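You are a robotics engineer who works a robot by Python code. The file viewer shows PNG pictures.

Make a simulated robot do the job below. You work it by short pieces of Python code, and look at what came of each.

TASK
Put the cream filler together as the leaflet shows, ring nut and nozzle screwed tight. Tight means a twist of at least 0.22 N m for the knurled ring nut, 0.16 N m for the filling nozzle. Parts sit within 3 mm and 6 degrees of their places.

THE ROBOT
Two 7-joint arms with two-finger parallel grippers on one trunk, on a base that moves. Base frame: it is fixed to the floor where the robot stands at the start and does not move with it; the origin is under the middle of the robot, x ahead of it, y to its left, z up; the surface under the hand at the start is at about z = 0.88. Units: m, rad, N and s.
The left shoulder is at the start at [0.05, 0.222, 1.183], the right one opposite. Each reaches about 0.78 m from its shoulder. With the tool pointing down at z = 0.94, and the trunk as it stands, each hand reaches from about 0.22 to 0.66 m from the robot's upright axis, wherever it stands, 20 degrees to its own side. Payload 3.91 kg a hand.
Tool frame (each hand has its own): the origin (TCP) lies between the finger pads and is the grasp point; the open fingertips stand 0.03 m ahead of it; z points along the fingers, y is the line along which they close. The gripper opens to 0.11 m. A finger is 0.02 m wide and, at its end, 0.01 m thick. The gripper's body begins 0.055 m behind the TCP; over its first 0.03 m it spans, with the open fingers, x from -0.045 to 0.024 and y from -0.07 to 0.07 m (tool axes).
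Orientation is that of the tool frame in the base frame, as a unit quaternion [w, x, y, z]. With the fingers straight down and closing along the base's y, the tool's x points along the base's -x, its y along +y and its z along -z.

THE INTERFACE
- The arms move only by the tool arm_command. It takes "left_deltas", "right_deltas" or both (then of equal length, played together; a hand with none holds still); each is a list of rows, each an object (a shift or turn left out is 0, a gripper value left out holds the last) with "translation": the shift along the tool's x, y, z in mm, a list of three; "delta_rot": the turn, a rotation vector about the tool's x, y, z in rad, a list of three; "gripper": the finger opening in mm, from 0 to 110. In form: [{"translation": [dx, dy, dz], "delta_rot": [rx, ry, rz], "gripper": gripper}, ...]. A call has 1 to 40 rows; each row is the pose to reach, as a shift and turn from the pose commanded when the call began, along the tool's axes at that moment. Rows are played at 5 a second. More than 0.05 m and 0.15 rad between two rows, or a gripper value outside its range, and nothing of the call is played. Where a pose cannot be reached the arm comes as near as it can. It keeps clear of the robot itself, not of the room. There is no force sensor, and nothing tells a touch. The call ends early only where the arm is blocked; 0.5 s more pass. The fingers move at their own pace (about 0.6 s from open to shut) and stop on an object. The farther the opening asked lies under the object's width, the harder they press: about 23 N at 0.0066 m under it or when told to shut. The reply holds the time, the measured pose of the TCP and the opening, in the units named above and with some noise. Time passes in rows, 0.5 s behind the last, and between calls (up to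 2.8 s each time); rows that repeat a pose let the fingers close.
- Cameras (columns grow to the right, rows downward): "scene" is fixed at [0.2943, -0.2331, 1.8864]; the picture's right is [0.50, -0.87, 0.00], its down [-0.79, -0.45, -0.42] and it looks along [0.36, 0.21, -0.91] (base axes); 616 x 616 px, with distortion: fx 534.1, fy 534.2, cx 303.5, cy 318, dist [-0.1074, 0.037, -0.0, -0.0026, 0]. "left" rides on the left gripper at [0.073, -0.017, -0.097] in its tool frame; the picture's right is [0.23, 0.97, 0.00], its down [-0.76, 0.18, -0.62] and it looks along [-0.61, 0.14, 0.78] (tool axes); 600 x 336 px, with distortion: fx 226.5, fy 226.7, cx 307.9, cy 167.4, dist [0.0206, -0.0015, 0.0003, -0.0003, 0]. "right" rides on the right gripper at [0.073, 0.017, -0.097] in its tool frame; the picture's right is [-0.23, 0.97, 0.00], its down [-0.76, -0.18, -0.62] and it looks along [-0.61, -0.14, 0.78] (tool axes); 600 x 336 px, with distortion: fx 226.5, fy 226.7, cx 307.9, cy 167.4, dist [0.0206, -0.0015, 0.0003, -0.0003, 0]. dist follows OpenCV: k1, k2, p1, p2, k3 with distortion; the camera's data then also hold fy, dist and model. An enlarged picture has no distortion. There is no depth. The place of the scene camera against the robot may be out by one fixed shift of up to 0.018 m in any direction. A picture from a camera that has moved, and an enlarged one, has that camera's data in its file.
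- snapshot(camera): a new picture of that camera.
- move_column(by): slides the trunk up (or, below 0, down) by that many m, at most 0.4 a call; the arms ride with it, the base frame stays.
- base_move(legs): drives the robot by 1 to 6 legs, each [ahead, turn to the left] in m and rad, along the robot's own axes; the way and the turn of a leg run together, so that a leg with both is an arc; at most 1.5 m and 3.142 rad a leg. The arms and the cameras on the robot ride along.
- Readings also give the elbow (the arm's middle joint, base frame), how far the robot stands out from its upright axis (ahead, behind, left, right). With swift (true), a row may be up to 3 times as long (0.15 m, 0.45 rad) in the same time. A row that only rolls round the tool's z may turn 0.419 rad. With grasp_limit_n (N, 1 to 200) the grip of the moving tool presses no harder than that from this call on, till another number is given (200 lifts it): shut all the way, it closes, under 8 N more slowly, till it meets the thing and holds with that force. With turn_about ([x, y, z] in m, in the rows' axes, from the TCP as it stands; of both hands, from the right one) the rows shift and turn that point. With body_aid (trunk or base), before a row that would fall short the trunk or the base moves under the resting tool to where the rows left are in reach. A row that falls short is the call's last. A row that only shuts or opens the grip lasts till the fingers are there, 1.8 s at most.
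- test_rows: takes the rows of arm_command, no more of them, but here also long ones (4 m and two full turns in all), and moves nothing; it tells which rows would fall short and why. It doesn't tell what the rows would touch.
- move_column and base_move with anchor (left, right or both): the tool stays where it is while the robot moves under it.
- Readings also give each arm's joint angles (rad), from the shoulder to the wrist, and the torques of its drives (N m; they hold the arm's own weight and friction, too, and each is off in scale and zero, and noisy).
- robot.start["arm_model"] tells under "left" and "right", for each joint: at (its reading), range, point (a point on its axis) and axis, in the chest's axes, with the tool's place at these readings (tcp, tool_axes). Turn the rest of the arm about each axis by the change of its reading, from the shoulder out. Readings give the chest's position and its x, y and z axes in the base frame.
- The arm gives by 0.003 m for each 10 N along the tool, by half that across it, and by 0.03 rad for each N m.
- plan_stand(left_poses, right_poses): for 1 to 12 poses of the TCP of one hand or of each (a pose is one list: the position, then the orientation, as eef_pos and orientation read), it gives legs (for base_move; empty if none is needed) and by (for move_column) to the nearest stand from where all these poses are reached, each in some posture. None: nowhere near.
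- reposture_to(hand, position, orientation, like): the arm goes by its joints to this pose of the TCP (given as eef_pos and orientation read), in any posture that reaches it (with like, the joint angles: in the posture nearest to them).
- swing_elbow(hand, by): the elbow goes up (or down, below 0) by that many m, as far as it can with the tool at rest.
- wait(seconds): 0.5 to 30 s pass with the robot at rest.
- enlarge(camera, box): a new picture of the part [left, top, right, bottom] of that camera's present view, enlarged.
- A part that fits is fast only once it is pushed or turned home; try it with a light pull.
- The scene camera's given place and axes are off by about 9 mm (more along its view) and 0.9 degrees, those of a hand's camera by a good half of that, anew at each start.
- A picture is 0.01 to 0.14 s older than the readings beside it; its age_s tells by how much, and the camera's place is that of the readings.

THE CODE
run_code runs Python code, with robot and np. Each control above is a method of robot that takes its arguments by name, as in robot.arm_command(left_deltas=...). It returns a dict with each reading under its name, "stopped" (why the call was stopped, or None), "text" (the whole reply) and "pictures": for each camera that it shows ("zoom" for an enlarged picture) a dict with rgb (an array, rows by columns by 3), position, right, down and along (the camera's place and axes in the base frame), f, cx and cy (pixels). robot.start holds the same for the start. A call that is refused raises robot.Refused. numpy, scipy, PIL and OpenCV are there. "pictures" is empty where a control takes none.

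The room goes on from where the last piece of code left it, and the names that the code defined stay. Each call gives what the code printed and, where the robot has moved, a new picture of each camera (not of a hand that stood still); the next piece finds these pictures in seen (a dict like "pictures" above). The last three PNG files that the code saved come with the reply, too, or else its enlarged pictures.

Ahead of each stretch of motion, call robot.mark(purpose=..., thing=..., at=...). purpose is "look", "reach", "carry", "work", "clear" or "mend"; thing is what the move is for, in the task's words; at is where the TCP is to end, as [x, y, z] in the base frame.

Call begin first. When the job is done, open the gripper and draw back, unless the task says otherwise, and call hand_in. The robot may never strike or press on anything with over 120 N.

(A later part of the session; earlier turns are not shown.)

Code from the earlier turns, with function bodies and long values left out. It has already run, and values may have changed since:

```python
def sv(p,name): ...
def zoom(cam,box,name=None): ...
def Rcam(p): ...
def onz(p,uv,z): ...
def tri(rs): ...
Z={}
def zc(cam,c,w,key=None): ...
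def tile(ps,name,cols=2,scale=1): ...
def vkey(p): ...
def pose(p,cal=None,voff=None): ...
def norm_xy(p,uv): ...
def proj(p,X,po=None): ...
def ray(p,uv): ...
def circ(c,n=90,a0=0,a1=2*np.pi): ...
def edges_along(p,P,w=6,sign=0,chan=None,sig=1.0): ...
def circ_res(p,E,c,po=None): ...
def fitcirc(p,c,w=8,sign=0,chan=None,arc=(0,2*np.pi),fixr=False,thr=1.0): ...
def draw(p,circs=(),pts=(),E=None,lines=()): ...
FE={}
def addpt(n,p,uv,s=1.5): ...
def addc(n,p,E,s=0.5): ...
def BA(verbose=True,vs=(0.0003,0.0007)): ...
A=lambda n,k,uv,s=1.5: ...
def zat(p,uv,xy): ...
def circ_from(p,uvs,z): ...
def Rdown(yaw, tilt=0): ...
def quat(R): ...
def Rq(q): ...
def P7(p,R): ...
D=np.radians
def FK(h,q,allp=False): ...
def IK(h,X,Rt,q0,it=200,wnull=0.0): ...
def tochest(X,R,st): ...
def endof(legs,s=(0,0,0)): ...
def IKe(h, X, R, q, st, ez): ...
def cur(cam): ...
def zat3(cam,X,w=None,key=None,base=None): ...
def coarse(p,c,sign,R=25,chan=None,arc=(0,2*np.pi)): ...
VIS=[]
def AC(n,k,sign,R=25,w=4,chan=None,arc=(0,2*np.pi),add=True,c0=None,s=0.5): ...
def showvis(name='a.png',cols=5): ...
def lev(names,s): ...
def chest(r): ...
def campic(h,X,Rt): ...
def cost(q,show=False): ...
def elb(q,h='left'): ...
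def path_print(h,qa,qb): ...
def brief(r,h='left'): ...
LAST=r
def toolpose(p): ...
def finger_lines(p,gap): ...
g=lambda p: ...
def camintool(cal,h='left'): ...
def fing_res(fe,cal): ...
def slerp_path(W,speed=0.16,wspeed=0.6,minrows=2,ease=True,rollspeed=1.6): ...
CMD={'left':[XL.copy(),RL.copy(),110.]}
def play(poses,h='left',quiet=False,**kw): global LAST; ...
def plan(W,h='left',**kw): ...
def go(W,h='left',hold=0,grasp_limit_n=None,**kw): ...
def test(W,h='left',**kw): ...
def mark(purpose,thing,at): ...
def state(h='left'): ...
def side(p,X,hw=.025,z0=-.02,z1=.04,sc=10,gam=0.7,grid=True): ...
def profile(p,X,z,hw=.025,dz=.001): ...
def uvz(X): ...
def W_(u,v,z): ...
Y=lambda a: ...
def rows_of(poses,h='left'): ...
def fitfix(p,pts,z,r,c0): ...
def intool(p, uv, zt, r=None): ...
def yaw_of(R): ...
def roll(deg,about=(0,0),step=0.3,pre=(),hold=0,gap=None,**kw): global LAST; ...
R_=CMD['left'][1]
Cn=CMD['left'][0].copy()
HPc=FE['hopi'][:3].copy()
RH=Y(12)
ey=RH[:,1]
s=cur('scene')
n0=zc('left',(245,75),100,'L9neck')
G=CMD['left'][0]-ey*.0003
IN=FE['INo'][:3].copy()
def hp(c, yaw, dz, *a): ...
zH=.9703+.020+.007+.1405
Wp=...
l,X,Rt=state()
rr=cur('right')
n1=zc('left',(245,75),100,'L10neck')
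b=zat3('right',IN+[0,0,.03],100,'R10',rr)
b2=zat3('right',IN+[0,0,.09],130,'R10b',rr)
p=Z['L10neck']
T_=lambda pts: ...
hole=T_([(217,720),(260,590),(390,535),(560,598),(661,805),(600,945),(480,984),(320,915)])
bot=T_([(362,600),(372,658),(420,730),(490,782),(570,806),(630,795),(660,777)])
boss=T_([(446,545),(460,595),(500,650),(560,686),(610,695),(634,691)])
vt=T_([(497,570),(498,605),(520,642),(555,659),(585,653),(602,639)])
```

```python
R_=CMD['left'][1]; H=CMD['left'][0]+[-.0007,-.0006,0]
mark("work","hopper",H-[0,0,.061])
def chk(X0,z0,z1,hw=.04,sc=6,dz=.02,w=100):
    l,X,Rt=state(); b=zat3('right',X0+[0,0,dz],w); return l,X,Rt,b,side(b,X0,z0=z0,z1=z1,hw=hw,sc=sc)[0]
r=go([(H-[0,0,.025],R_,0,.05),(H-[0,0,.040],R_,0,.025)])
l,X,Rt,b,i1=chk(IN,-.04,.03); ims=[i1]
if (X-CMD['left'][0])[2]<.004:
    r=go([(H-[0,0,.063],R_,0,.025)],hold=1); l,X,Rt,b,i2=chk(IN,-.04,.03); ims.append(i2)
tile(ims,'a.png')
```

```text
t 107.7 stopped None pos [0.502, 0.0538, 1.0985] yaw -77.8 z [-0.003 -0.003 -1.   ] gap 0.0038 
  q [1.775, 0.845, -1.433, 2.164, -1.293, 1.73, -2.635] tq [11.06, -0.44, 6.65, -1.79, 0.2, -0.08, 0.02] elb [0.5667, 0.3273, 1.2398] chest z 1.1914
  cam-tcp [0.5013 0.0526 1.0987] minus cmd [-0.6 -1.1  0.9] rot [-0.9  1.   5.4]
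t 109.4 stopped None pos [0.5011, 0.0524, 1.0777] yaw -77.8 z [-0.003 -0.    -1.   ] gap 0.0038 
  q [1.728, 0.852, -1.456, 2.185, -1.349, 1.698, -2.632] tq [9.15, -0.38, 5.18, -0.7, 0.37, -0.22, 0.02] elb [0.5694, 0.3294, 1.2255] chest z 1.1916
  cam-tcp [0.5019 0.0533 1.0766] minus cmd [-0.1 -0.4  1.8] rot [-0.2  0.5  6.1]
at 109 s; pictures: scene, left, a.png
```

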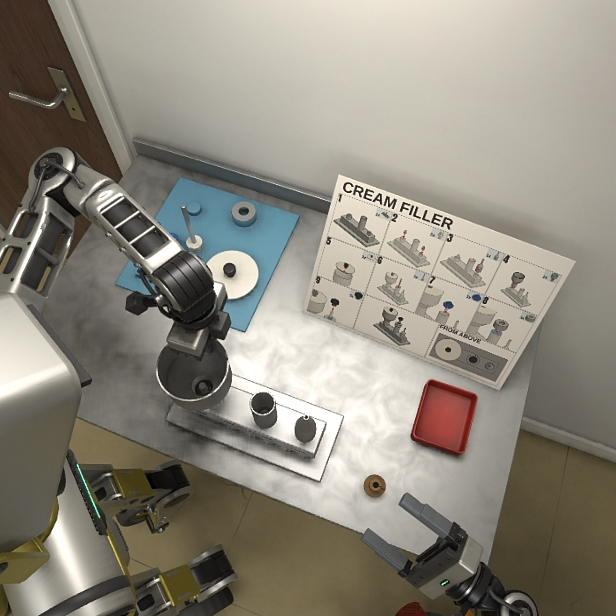

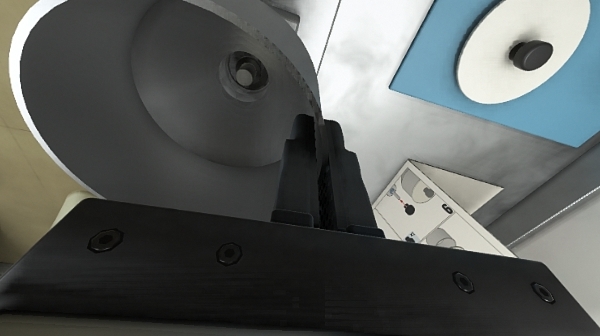

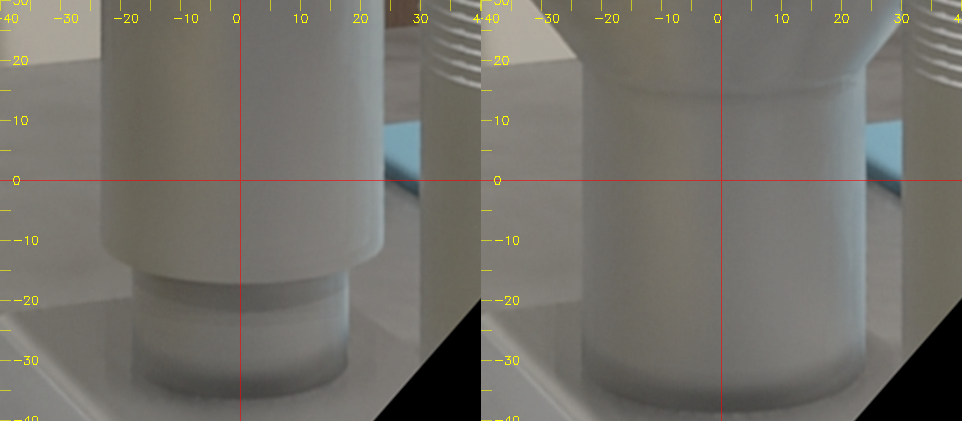

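```python
H=CMD['left'][0].copy(); b0=b
r=play([(H-[0,0,.002],R_,0),(H-[0,0,.003],R_,0),(H-[0,0,.003],R_,0)]); l,X,Rt,b1,i1=chk(IN,-.045,.025,sc=8,hw=.03)
r=play([(H+[0,0,.001],R_,0),(H+[0,0,.0042],R_,0)]); l,X,Rt,b2,i2=chk(IN,-.045,.025,sc=8,hw=.03)
tile([side(b0,IN,z0=-.045,z1=.025,hw=.03,sc=8)[0],i1,i2],'a.png',3)
```

```text
t 110.1 stopped None pos [0.5016, 0.0524, 1.0776] yaw -77.8 z [-0.004 -0.005 -1.   ] gap 0.0038 
  q [1.724, 0.855, -1.456, 2.18, -1.349, 1.696, -2.639] tq [6.44, -1.0, 2.64, -0.13, 0.02, -0.37, 0.07] elb [0.5665, 0.3336, 1.227] chest z 1.1912
  cam-tcp [0.5025 0.0531 1.0783] minus cmd [ 0.5 -0.6  6.5] rot [-1.4  4.3  5. ]
t 110.8 stopped None pos [0.5012, 0.0526, 1.0777] yaw -77.8 z [-0.003 -0.003 -1.   ] gap 0.0038 
  q [1.728, 0.853, -1.454, 2.185, -1.347, 1.7, -2.634] tq [11.71, -0.56, 7.0, -1.49, 0.25, -0.04, 0.07] elb [0.5665, 0.3336, 1.227] chest z 1.1907
  cam-tcp [0.5011 0.0535 1.0782] minus cmd [-0.9 -0.3 -0.8] rot [-1.1  3.5  4.4]
at 111 s; pictures: scene, a.png
```

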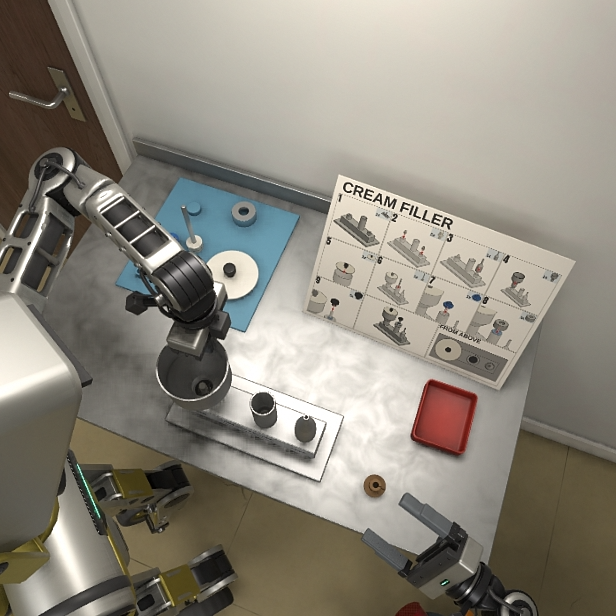

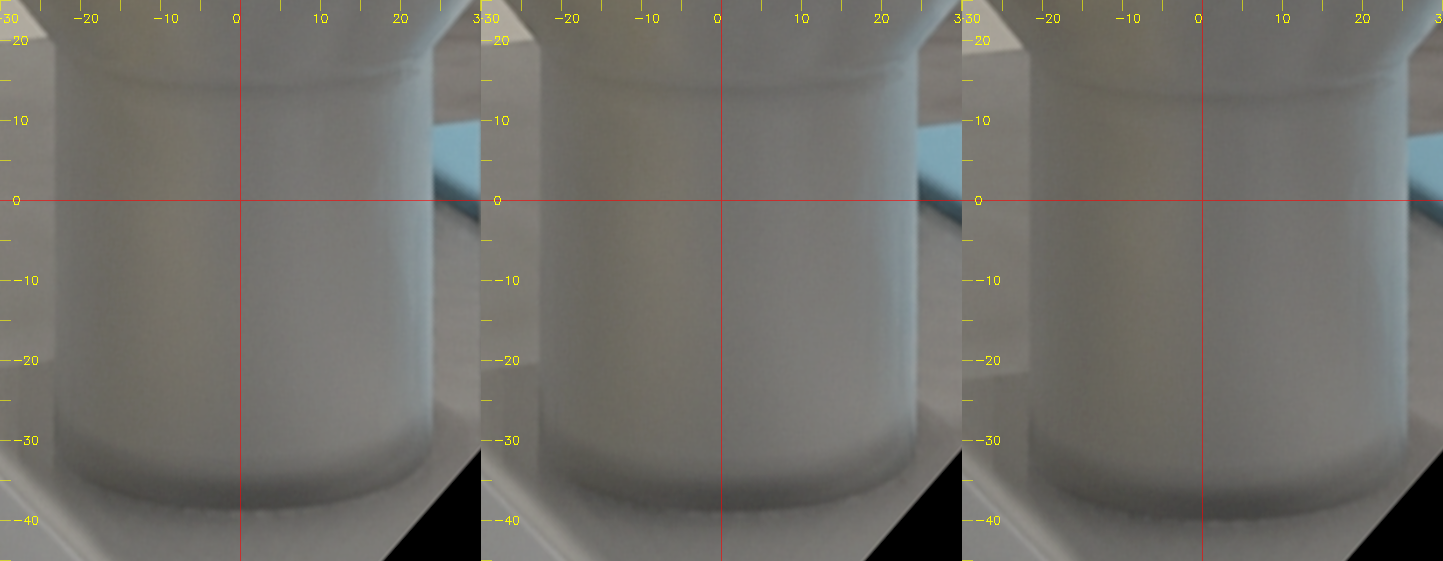

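```python
r=play([(H+[0,0,.0062],R_,0),(H+[0,0,.0062],R_,0)]); l,X,Rt,b3,i3=chk(IN,-.045,.025,sc=8,hw=.035)
tile([side(b2,IN,z0=-.045,z1=.025,hw=.035,sc=8)[0],i3],'a.png',2)
```

```text
t 111.4 stopped None pos [0.5012, 0.0522, 1.0825] yaw -77.8 z [-0.004 -0.002 -1.   ] gap 0.0038 
  q [1.733, 0.852, -1.449, 2.183, -1.342, 1.705, -2.634] tq [11.48, -0.53, 6.95, -1.66, 0.18, -0.04, 0.05] elb [0.5671, 0.3297, 1.227] chest z 1.1909
  cam-tcp [0.501  0.054  1.0803] minus cmd [-1.   0.3 -0.7] rot [-0.5  0.7  4.8]
at 111 s; pictures: scene, left, a.png
```

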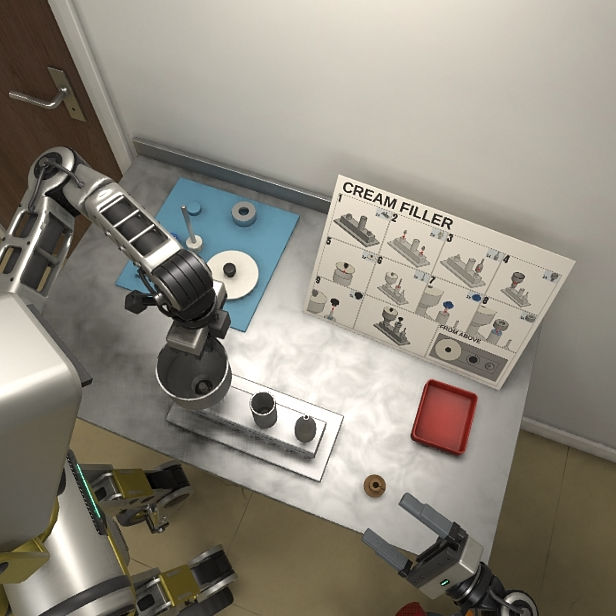

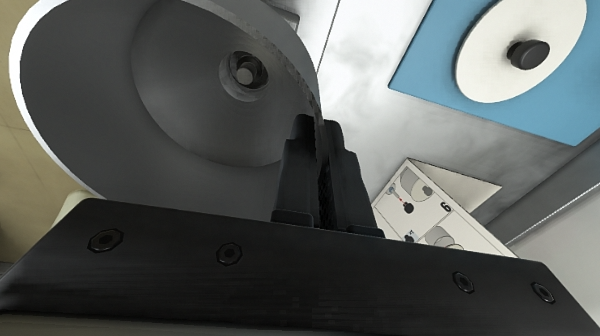

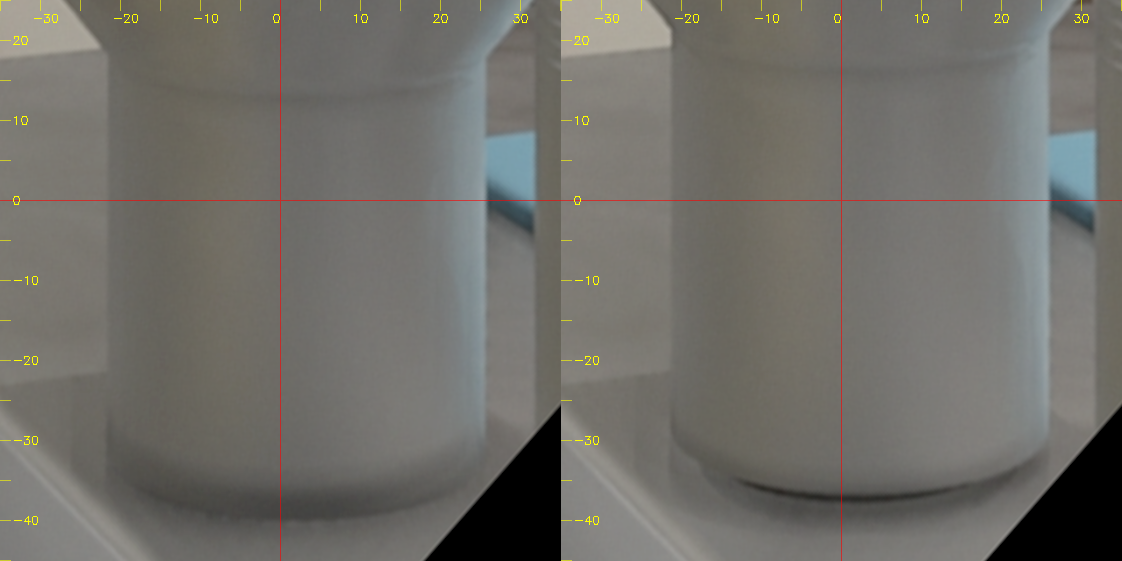

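```python
rr=cur('right'); s=cur('scene')
LD=tri([ray(Z['S0lid'],(276,296)),ray(Z['L0lid'],(284,257)),ray(Z['L1lid'],(311,163))])[0]; print(LD)
FE['lid']=np.r_[LD[:2],.897,.0578]
zat3('left',FE['lid'],190,'L11lid',l)
for k in('S0lid','L1lid','L0lid','L11lid'): AC('lid',k,-1,R=20,w=5,add=False)
showvis('a.png')
b=zat3('right',np.r_[LD[:2],.905],100,'Rlid',rr)
tile([side(b,np.r_[LD[:2],.886],hw=.07,z0=-.025,z1=.055,sc=7)[0],side(Z['R2out'],np.r_[LD[:2],.886],hw=.07,z0=-.025,z1=.055,sc=7)[0]],'b.png',1)
```

```text
[0.6959 0.157  0.9232]
lid S0lid [0.6957 0.1575 0.897  0.0579] 116 d [-0.13  0.53  0.    0.08]
lid L1lid [0.6961 0.1565 0.897  0.0581] 92 d [ 0.24 -0.46  0.    0.32]
lid L0lid [0.6974 0.1559 0.897  0.0581] 119 d [ 1.54 -1.01  0.    0.26]
lid L11lid [0.6952 0.1569 0.897  0.0581] 91 d [-0.68 -0.07  0.    0.28]
at 111 s; pictures: a.png, b.png
```

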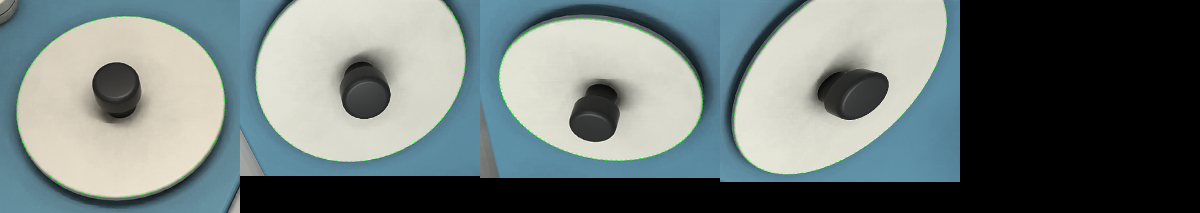

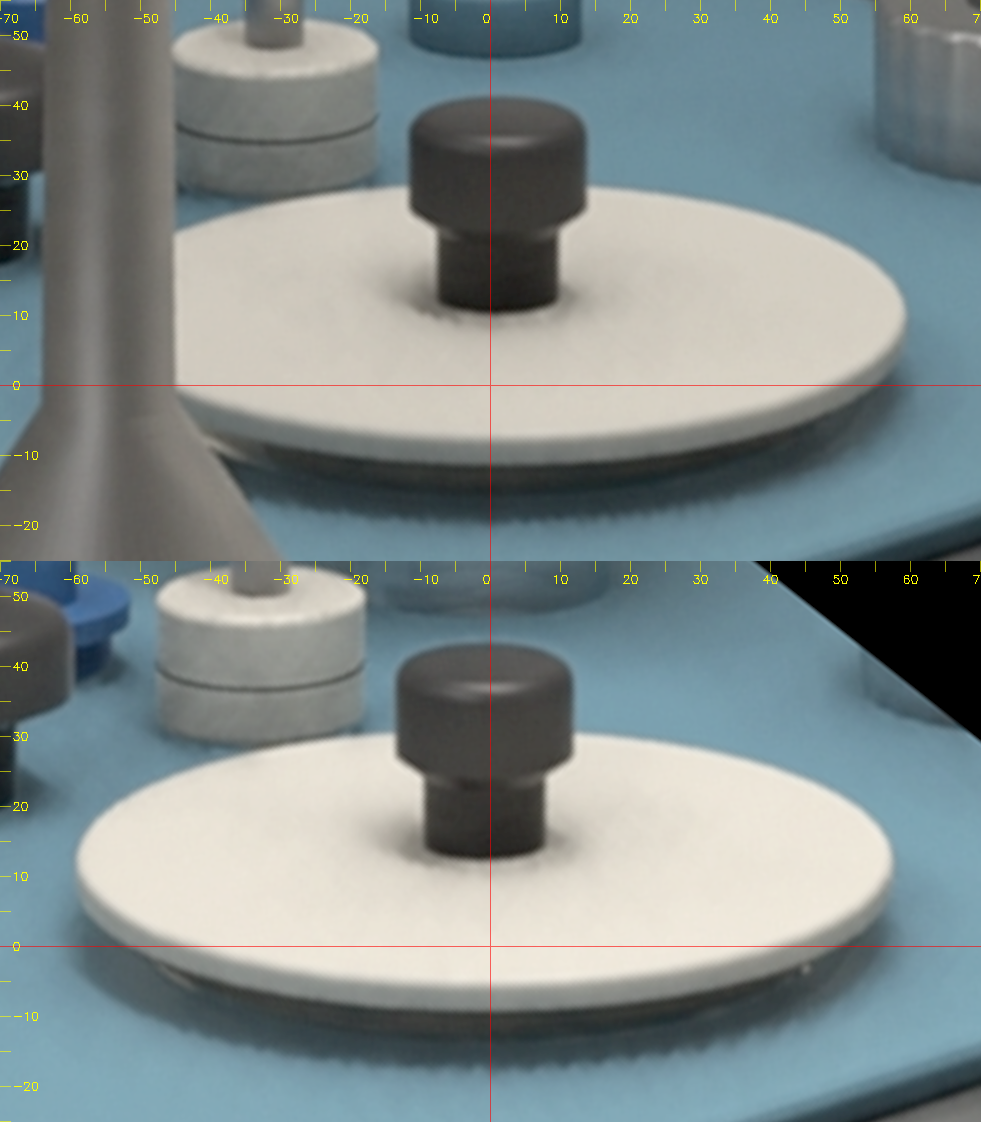

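```python
Hs=H+[-.0003,-.0003,.0008]
play([(H+[0,0,.002],R_,0),(Hs,R_,0),(Hs,R_,0)],quiet=True)
mark("clear","hopper",Hs+[0,0,.06])
play([(Hs+[0,0,.001],R_,22),(Hs+[0,0,.002],R_,24)],quiet=True)
LDc=np.array([.6957,.1572,.886]); G=LDc+[0,0,.052]
mark("reach","lid",G)
Wp=[(Hs+[0,0,.04],R_,24,.12),(Hs+[.012,.004,.066],Y(-72),26),([.60,.10,1.125],Y(-35),42),(G+[-.012,-.006,.085],Y(2),44),(G+[0,0,.04],Y(9),44,.15),(G,Y(9),44,.08)]
test(Wp,speed=.2,wspeed=.7)
r=go(Wp,speed=.2,wspeed=.7)
l,X,Rt=state(); s=cur('scene'); rr=cur('right')
print('lid in tool',Rt.T@(LDc-X)*1000)
FE['lid']=np.r_[LDc[:2],.897,.058]
c=AC('lid',l,-1,R=4,w=3,add=False,arc=(D(100),D(280))); print('fit in tool',Rt.T@(c[:3]-X)*1000)
Z['Shop']=zat3('scene',IN+[0,0,.12],104,None,s); FE['hopA']=np.r_[IN[:2],1.091,.0538]; AC('hopA','Shop',1,R=15,w=4,add=False)
showvis('a.png'); b=zat3('right',IN+[0,0,.07],130,None,rr); tile([side(b,IN,z0=-.04,z1=.14,hw=.075,sc=4)[0],Z['Shop']],'b.png')
```

```text
18 rows
every row is in reach
t 117.3 stopped None pos [0.6958, 0.1574, 0.9374] yaw 8.6 z [-0.004  0.002 -1.   ] gap 0.0436 
  q [1.531, 1.091, -1.709, 1.642, -1.6, 1.403, -1.922] tq [10.73, 0.27, 6.52, -0.18, -0.12, -0.08, 0.0] elb [0.5424, 0.3938, 1.1783] chest z 1.1862
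  cam-tcp [0.6941 0.158  0.9372] minus cmd [-1.6  0.8 -0.8] rot [ 3.7  3.8 -4.2]
lid in tool [-1.6163 -1.2893 51.2354]
lid  [0.6954 0.1574 0.897  0.0584] 120 d [-0.26  0.23  0.    0.37]
fit in tool [-1.3643 -0.974  40.2374]
hopA Shop [0.4491 0.0426 1.091  0.0537] 120 d [ 0.06 -0.36  0.   -0.07]
at 117 s; pictures: scene, left, a.png, b.png
```

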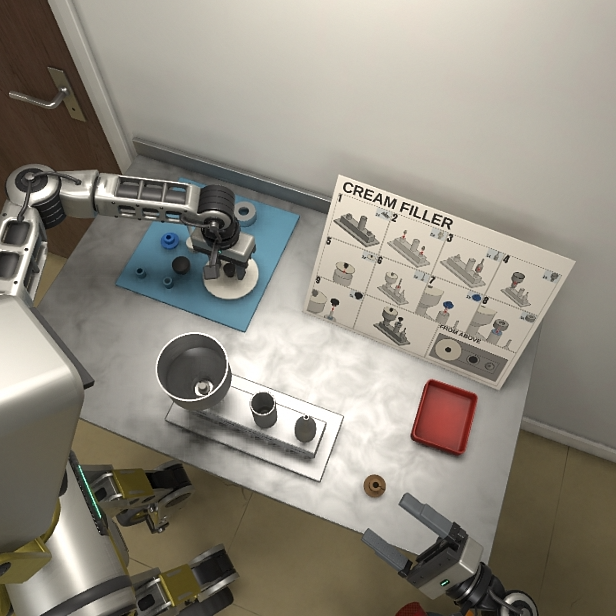

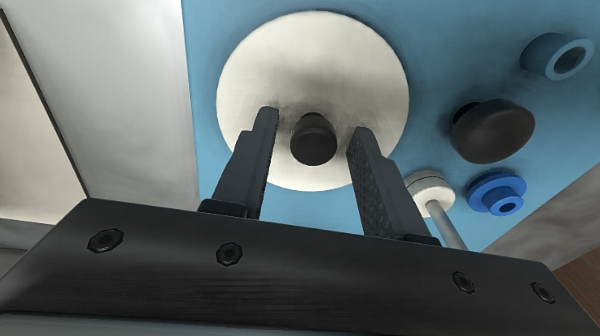

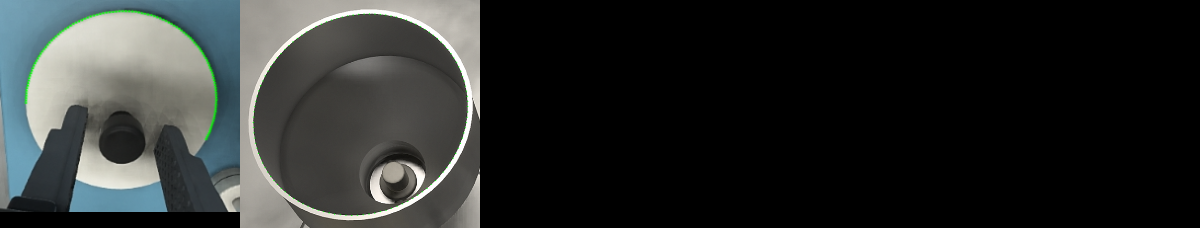

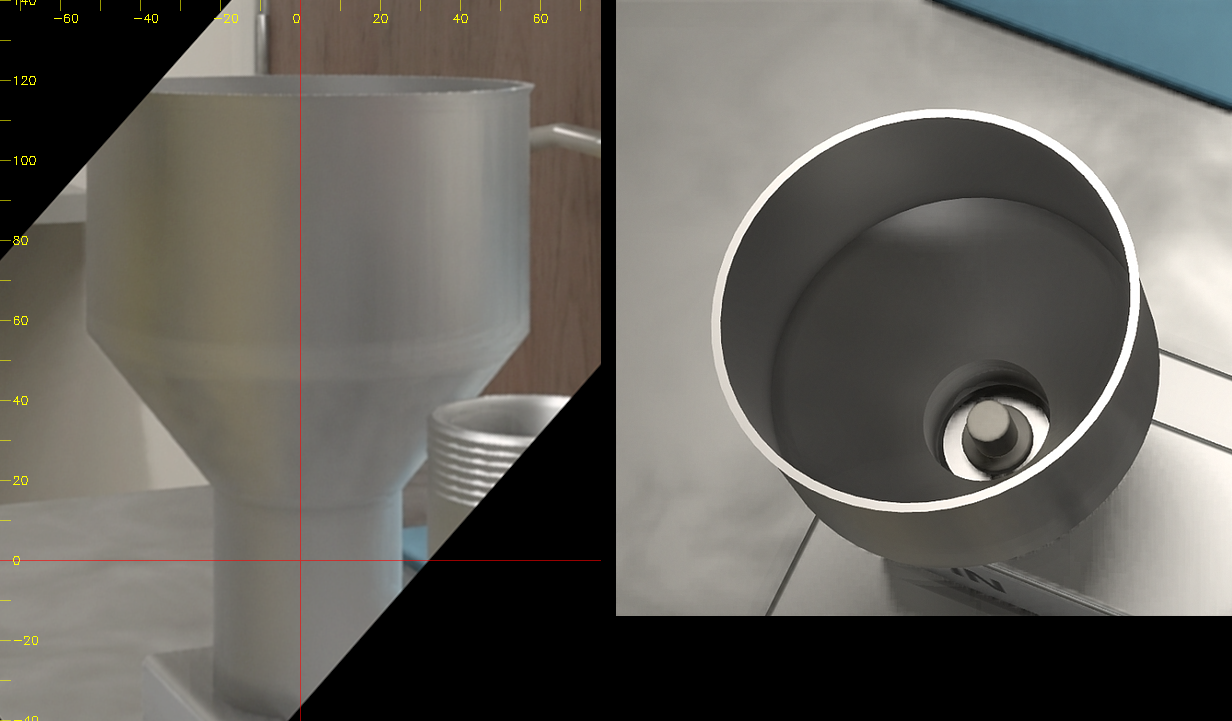

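```python
zc('left',(490,125),130,'L12knob'); zc('left',(465,200),130,'L12pb')
G=CMD['left'][0]+[.0013,-.0006,0]; R_=Y(9)
play([(G,R_,26),(G,R_,0),(G,R_,0)],quiet=True); print(LAST['left_finger_gap'])
HV=np.array([.4495,.0428,1.151])
mark("carry","lid",HV-[0,0,.017])
Wp=[(G+[0,0,.035],R_,0,.1),(G+[-.04,-.02,.14],R_,0),([.575,.10,1.165],R_,0),(HV+[.02,.008,.018],R_,0,.15),(HV,R_,0,.06)]
r=go(Wp,speed=.19)
l,X,Rt=state(); rr=cur('right'); s=cur('scene')
HT=np.array([.4491,.0428,1.091])
b=zat3('right',HT+[0,0,.005],150,None,rr); sc_=zat3('scene',HT,104,None,s); a=zc('left',(310,70),260)
tile([side(b,HT,z0=-.03,z1=.05,hw=.075,sc=7)[0],g(a)],'a.png',1); sv(sc_,'b.png')
for z in(-.01,.011,.018): print(z,profile(b,HT,z,.07))
```

```text
0.0247
t 122.1 stopped None pos [0.4479, 0.0424, 1.1503] yaw 9.2 z [-0.002 -0.004 -1.   ] gap 0.0247 
  q [1.998, 0.73, -1.443, 2.182, -1.068, 1.712, -0.96] tq [9.09, -0.86, 5.14, -2.81, -0.09, 0.02, -0.07] elb [0.5584, 0.3062, 1.2892] chest z 1.1906
  cam-tcp [0.4474 0.0424 1.1514] minus cmd [-2.1 -0.4  0.4] rot [-0.   3.5  4.2]
-0.01 [(np.float64(-53.6), -15.4), (np.float64(57.2), -12.9)]
0.011 [(np.float64(-69.6), 13.7), (np.float64(-68.8), 13.5), (np.float64(-48.8), -6.0), (np.float64(50.5), -4.3)]
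0.018 [(np.float64(-63.4), 14.4), (np.float64(-62.5), 13.4), (np.float64(-58.0), 2.9), (np.float64(-57.2), -3.0), (np.float64(-50.5), -4.6), (np.float64(51.6), 2.6), (np.float64(52.6), -6.5), (np.float64(58.3), 3.0), (np.float64(59.5), -17.2)]
at 122 s; pictures: scene, left, a.png, b.png
```

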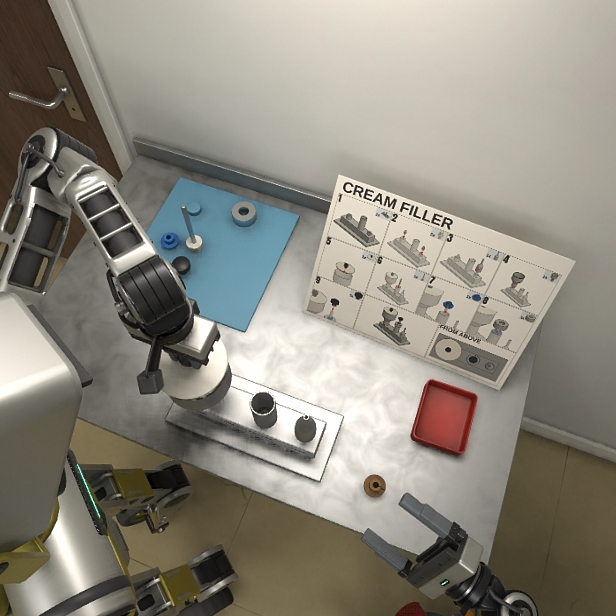

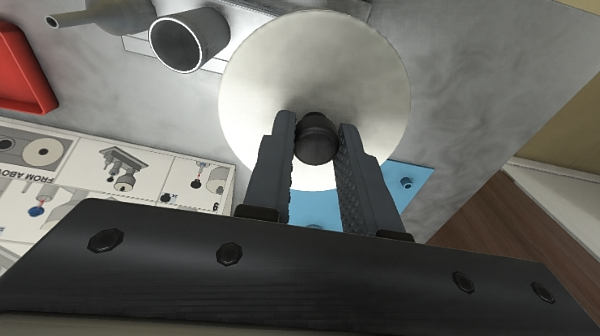

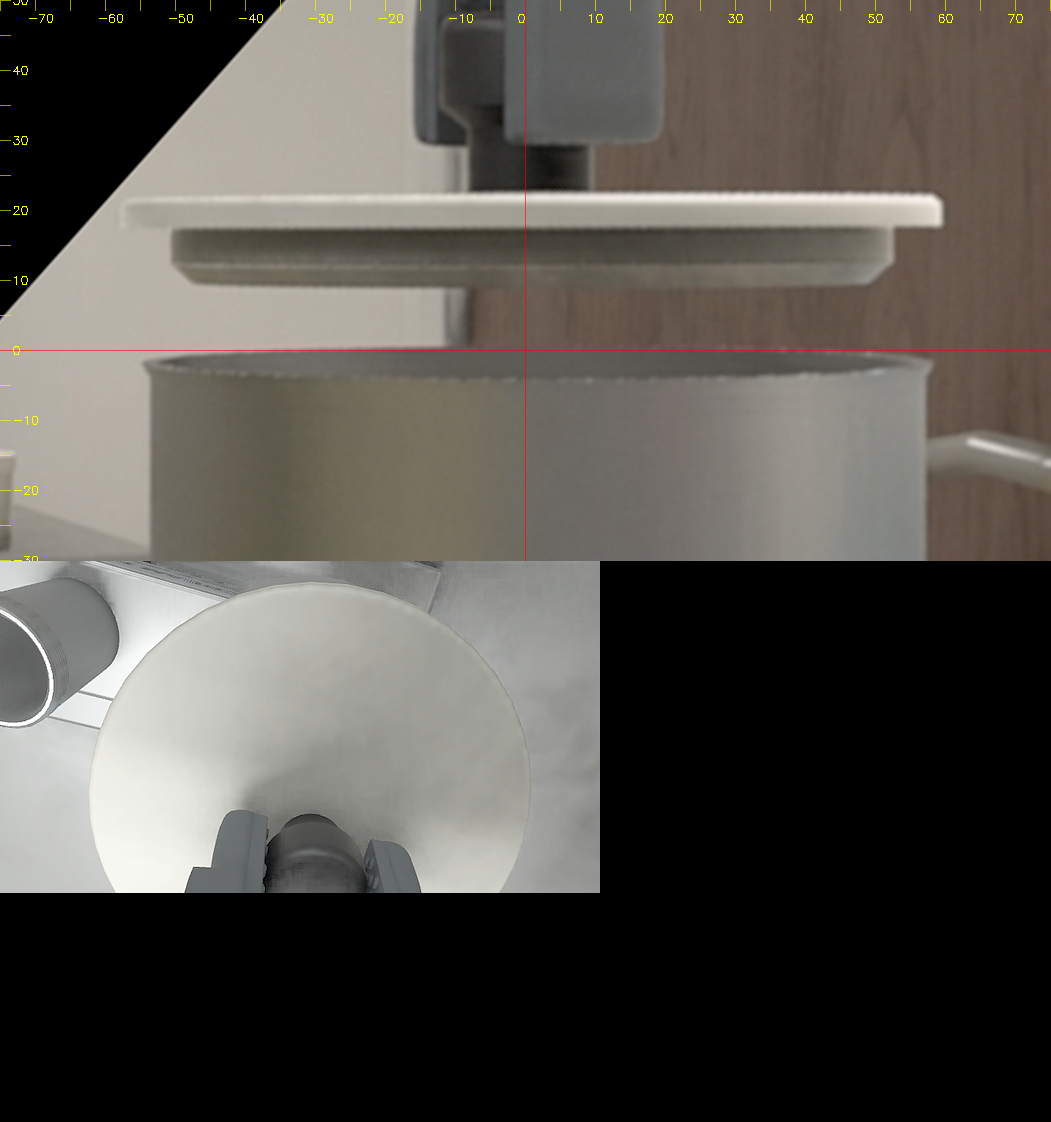

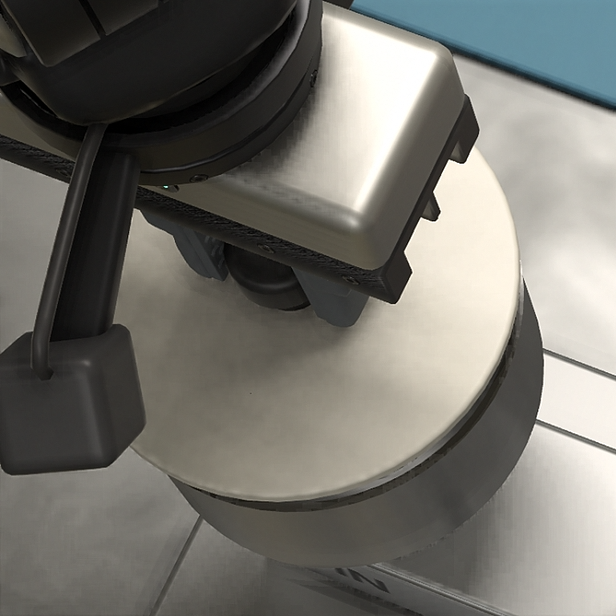

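```python
H=CMD['left'][0]+[.0009,.0002,0]
mark("work","lid",H-[0,0,.02])
r=go([(H-[0,0,.0225],R_,0,.03)],hold=1)
l,X,Rt=state(); b=zat3('right',HT+[0,0,.005],150)
tile([side(b,HT,z0=-.02,z1=.04,hw=.075,sc=7)[0]],'a.png',1)
rr=cur('right'); s=cur('scene')
zat3('scene',[.716,.265,.95],104,'S3p',s); zat3('right',[.716,.265,.96],100,'R3p',rr)
tile([g(Z['L12knob']),g(Z['L12pb']),Z['R3p']],'b.png'); sv(Z['S3p'],'c.png')
```

```text
t 123.5 stopped None pos [0.4498, 0.0417, 1.1316] yaw 9.2 z [-0.002 -0.    -1.   ] gap 0.0247 
  q [1.958, 0.737, -1.466, 2.215, -1.119, 1.682, -0.953] tq [8.39, -0.85, 3.99, -1.69, -0.11, -0.02, 0.06] elb [0.5608, 0.3097, 1.284] chest z 1.1907
  cam-tcp [0.449  0.0428 1.1322] minus cmd [-1.4 -0.2  3.7] rot [1.8 2.3 3.9]
at 124 s; pictures: scene, left, a.png, b.png, c.png
```

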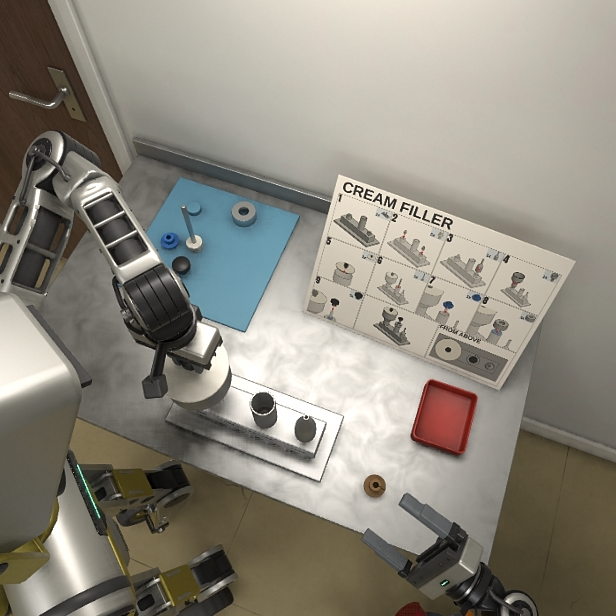

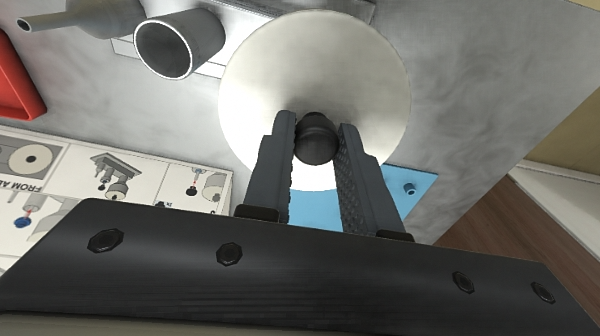

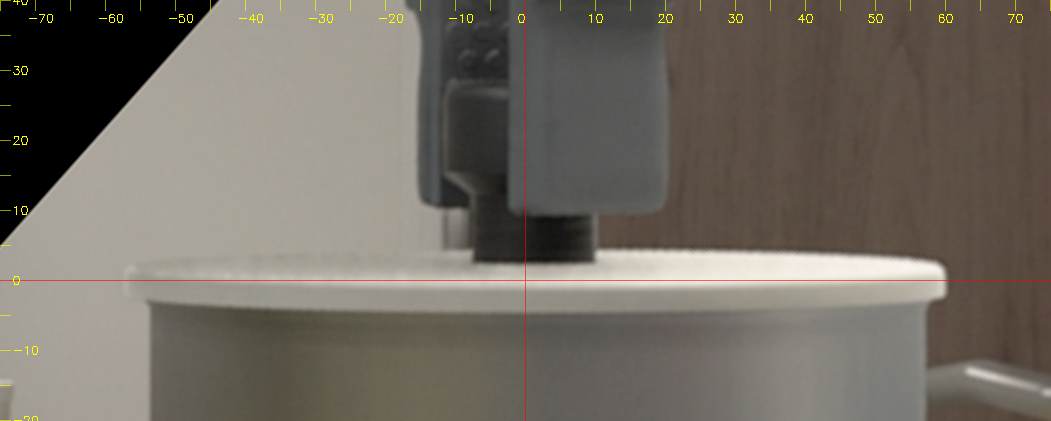

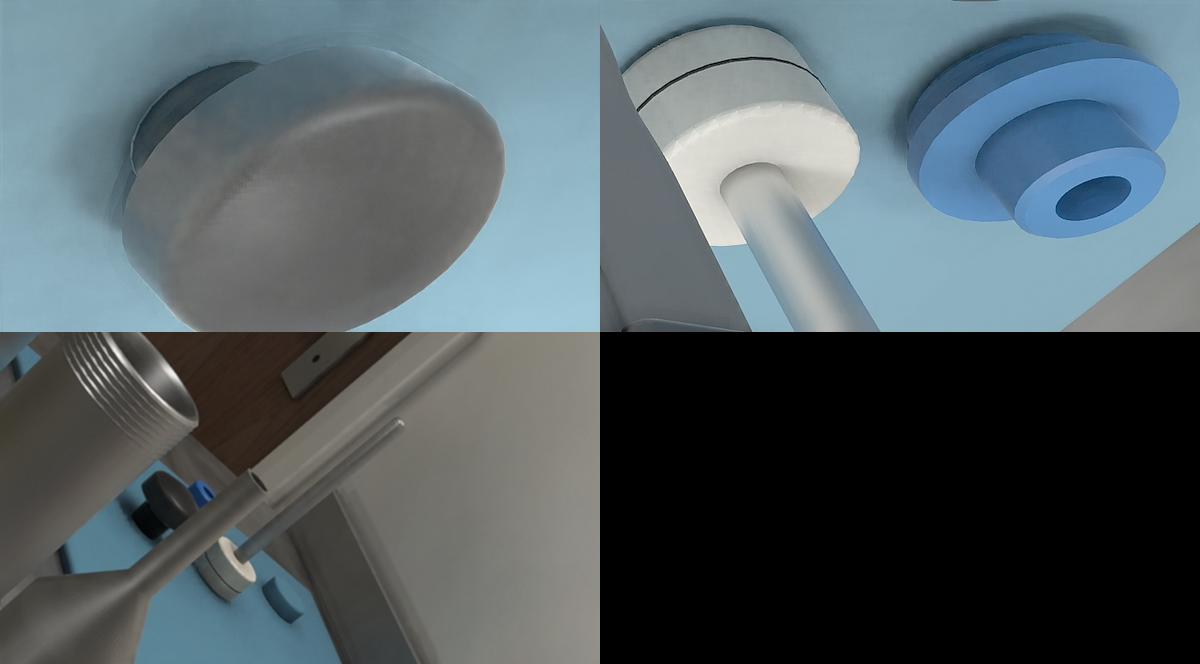

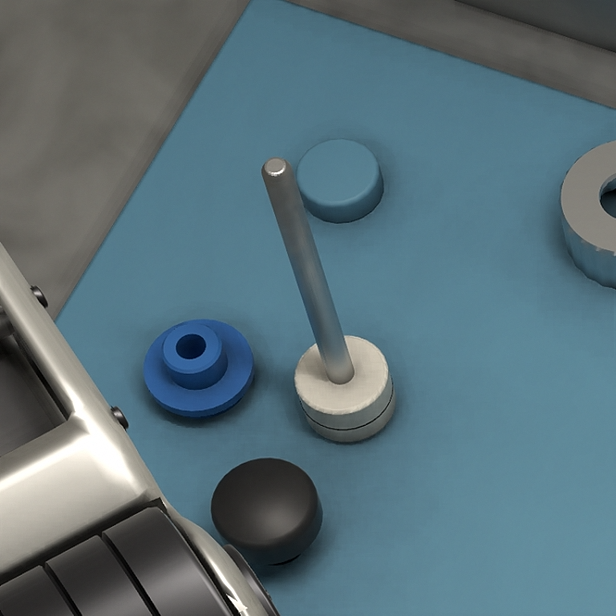

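```python
FE['ph']=np.array([.7175,.2635,.909,.0165])
for k in('S3p','L1b','L2b','L0v'):
    c=AC('ph',k,-1,R=20,w=4,add=False)
showvis('a.png')
PT=tri([ray(Z['S3p'],(275,166)),ray(Z['R3p'],(402,91))]); print('rod top',PT)
rb=tri([ray(Z['S3p'],(341,374)),ray(Z['L12pb'],(150,182)),ray(Z['L1b'],(246,225))]); print('rod base',rb)
P0=np.r_[rb[0][:2],.886]; print(zat(Z['S3p'],(275,166),P0))
BL=np.r_[FE['blueh'][:2],.886]
KN=tri([ray(Z['S0v'],(404,322)),ray(Z['L0v'],(209,194)),ray(Z['L1b'],(215,65))]); print('knob',KN); KN=np.r_[KN[0][:2],.886]
tile([side(Z['R3p'],P0,hw=.03,z0=-.01,z1=.16,sc=4)[0],side(Z['R3p'],KN,hw=.03,z0=-.01,z1=.06,sc=8)[0],side(Z['L12pb'],BL,hw=.03,z0=-.02,z1=.05,sc=8)[0]],'b.png',3)
```

```text
ph S3p [0.7177 0.263  0.909  0.0169] 110 d [ 0.23 -0.53  0.    0.4 ]
ph L1b [0.7177 0.2627 0.909  0.0169] 106 d [ 0.23 -0.83  0.    0.38]
ph L2b [0.7178 0.2626 0.909  0.0169] 98 d [ 0.26 -0.92  0.    0.41]
ph L0v [0.7179 0.2625 0.909  0.0169] 106 d [ 0.44 -0.96  0.    0.35]
rod top (array([0.7195, 0.2635, 1.032 ]), [np.float64(0.0008716244317263568), np.float64(0.000871624431726179)])
rod base (array([0.717 , 0.2623, 0.9106]), [np.float64(0.00014311365916257012), np.float64(0.00020837612183738713), np.float64(0.0001062588234982345)])
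(np.float64(1.034932612476712), np.float64(0.00023364829927988303))
knob (array([0.6579, 0.2537, 0.9127]), [np.float64(0.00017141069832910647), np.float64(0.0001999926691761391), np.float64(0.00031053368434911805)])
at 124 s; pictures: a.png, b.png
```

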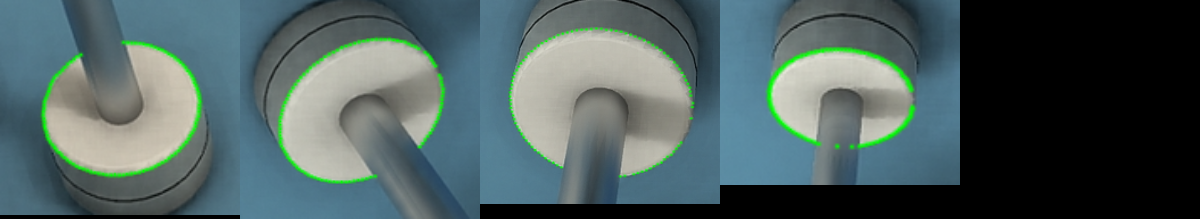

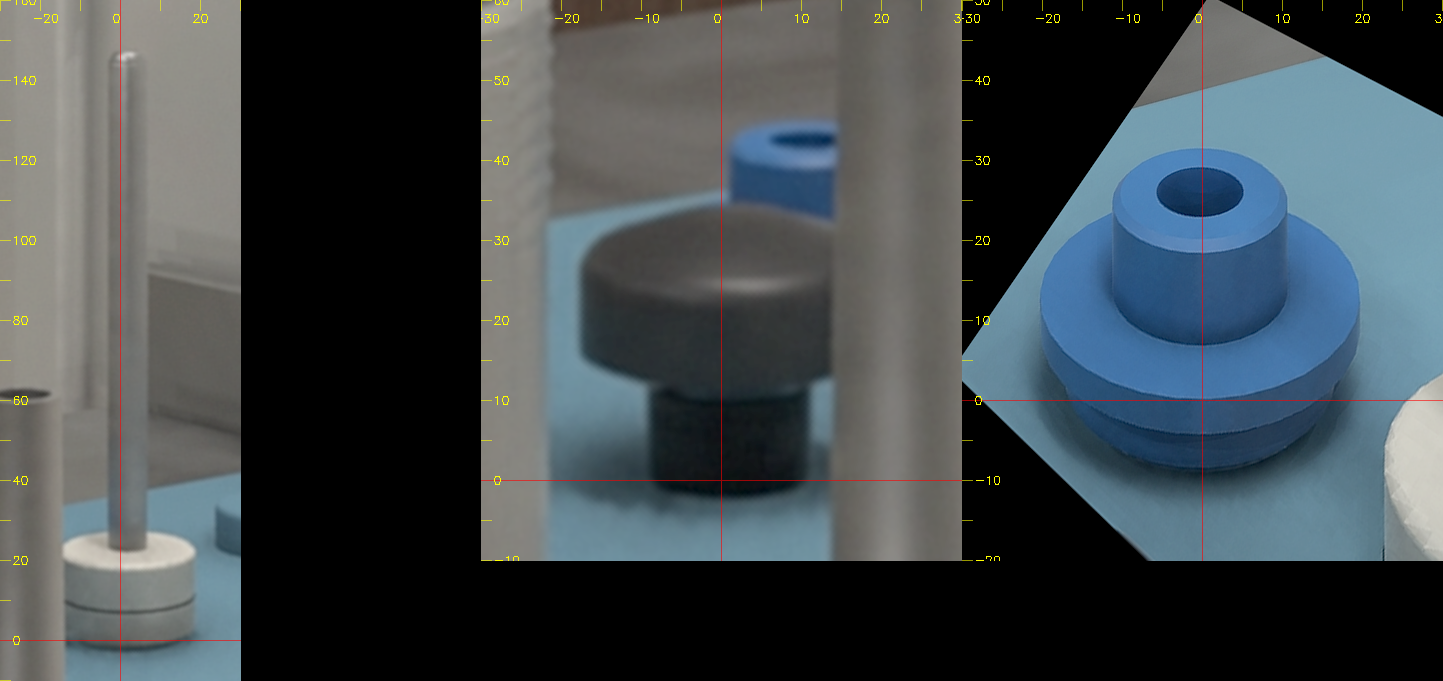

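```python
Hs=CMD['left'][0]+[0,0,.0025]
mark("clear","lid",Hs+[0,0,.04])
play([(Hs,R_,42),(Hs,R_,42)],quiet=True)
P0=np.array([.7177,.2628,.886]); G=P0+[.0008,0,.1385]
mark("reach","piston",G)
Wp=[(Hs+[0,0,.028],R_,42,.12),(Hs+[.035,.025,.045],R_,40),(G+[-.09,-.07,.115],R_,32),(G+[-.008,-.006,.06],R_,30),(G+[0,0,.035],R_,30,.12),(G,R_,30,.08)]
r=go(Wp,speed=.2)
l,X,Rt=state(); print('piston in tool',Rt.T@(P0-X)*1000)
a=zc('left',(315,120),170,'L13'); FE['ph']=np.r_[P0[:2],.909,.0169]; c=AC('ph','L13',-1,R=15,w=4,add=False); VIS.clear(); print('fit in tool',Rt.T@(c[:3]-X)*1000)
zat3('left',FE['blueh'],100,'L13b',l); zat3('left',KN+[0,0,.025],100,'L13k',l)
tile([draw(g(a),[FE['ph'],np.r_[P0[:2],1.033,.0049]])],'a.png',1,1.5)
```

```text
t 127.9 stopped None pos [0.7183, 0.2645, 1.0242] yaw 8.9 z [-0.004 -0.    -1.   ] gap 0.0307 
  q [1.644, 1.325, -1.581, 1.59, -1.548, 1.632, -2.206] tq [8.86, -0.83, 6.42, -0.44, -0.09, 0.03, 0.05] elb [0.5005, 0.4519, 1.1957] chest z 1.1902
  cam-tcp [0.7182 0.2643 1.0244] minus cmd [-0.3  1.5 -0.1] rot [-2.   4.8  0.6]
piston in tool [  0.0026  -1.2439 138.4182]
ph L13 [0.7172 0.263  0.909  0.0169] 63 d [-0.47  0.16  0.    0.02]
fit in tool [  0.5563  -1.041  115.4204]
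at 128 s; pictures: scene, left, a.png
```

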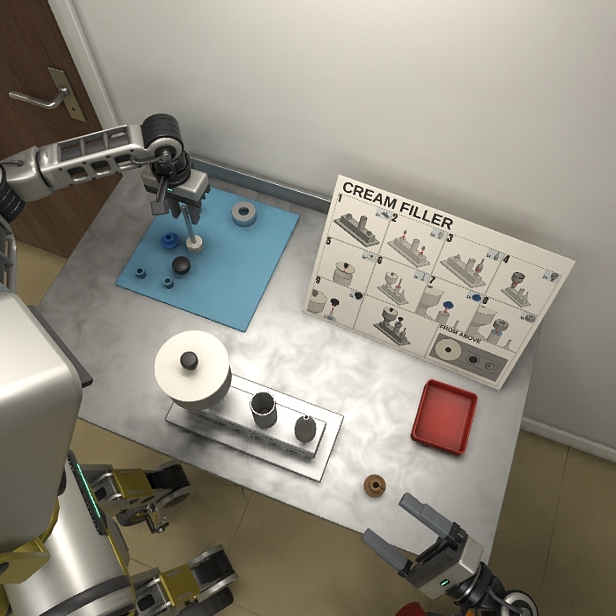

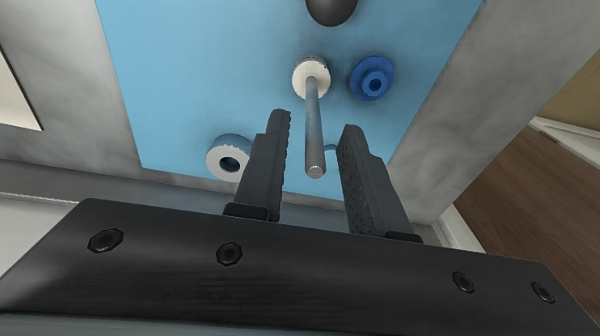

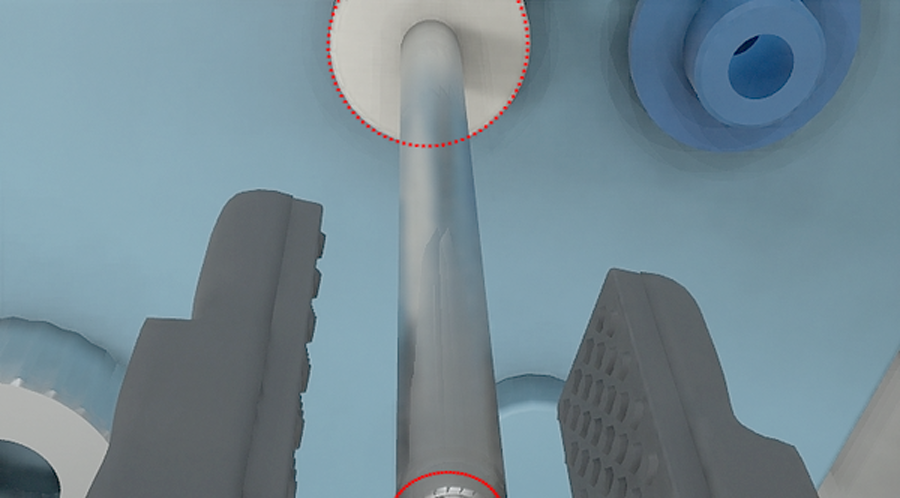

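```python
zat3('left',FE['nuto'],100,'L13n',l)
G=CMD['left'][0]+[0,-.0011,0]
play([(G,R_,14),(G,R_,0),(G,R_,0)],quiet=True); print(LAST['left_finger_gap'])
CY=FE['cyli'][:3].copy(); HV=CY+[.001,0,.1385+.009]
mark("carry","piston",CY+[0,0,.047])
Wp=[(G+[0,0,.04],R_,0,.1),(G+[-.03,-.06,.11],R_,0),([.60,.04,1.18],R_,0),(HV+[.05,.012,.018],R_,0),(HV+[.008,.001,.012],R_,0,.12),(HV,R_,0,.05)]
r=go(Wp,speed=.19)
l,X,Rt=state(); rr=cur('right')
a=zat3('left',CY+[0,0,.015],100,'L14',l); b=zat3('right',CY+[0,0,.02],100,'R14',rr)
i1,r1=side(a,CY,z0=-.05,z1=.03,hw=.03,sc=7);i2,r2=side(b,CY,z0=-.02,z1=.06,hw=.03,sc=7); print(r1,r2); tile([i1,i2],'a.png'); tile([g(a)],'b.png',1,1.5)
for z in(-.025,.014,.026,.045,.058): print(z,profile(b,CY,z))
```

```text
0.0088
t 133.0 stopped None pos [0.4663, -0.0713, 1.1785] yaw 8.9 z [-0.004 -0.002 -1.   ] gap 0.0088 
  q [2.059, 0.367, -1.543, 1.719, -1.084, 1.695, -1.08] tq [11.62, 1.77, 6.03, -2.64, -0.05, 0.06, -0.03] elb [0.5431, 0.2026, 1.3231] chest z 1.1881
  cam-tcp [ 0.4658 -0.0717  1.1782] minus cmd [-1.8 -0.8  0.5] rot [-1.2  4.7 -0.4]
[ 0.4448 -0.8956  0.    ] [ 0.9378 -0.3473  0.    ]
-0.025 [(np.float64(-24.3), 3.2), (np.float64(-19.2), -16.5), (np.float64(21.5), -10.1), (np.float64(22.1), -10.1)]
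0.014 [(np.float64(-16.2), 15.9), (np.float64(17.4), 5.7), (np.float64(18.2), -29.2)]
0.026 [(np.float64(-16.2), 15.2), (np.float64(17.5), 6.1), (np.float64(18.2), -30.3)]
0.045 [(np.float64(-4.0), -7.2), (np.float64(6.1), -22.9)]
0.058 [(np.float64(-20.3), 8.3), (np.float64(-19.7), 8.5), (np.float64(-4.0), -7.1), (np.float64(-1.3), 3.3), (np.float64(3.9), 3.4), (np.float64(6.1), -21.7)]
at 133 s; pictures: scene, left, a.png, b.png
```

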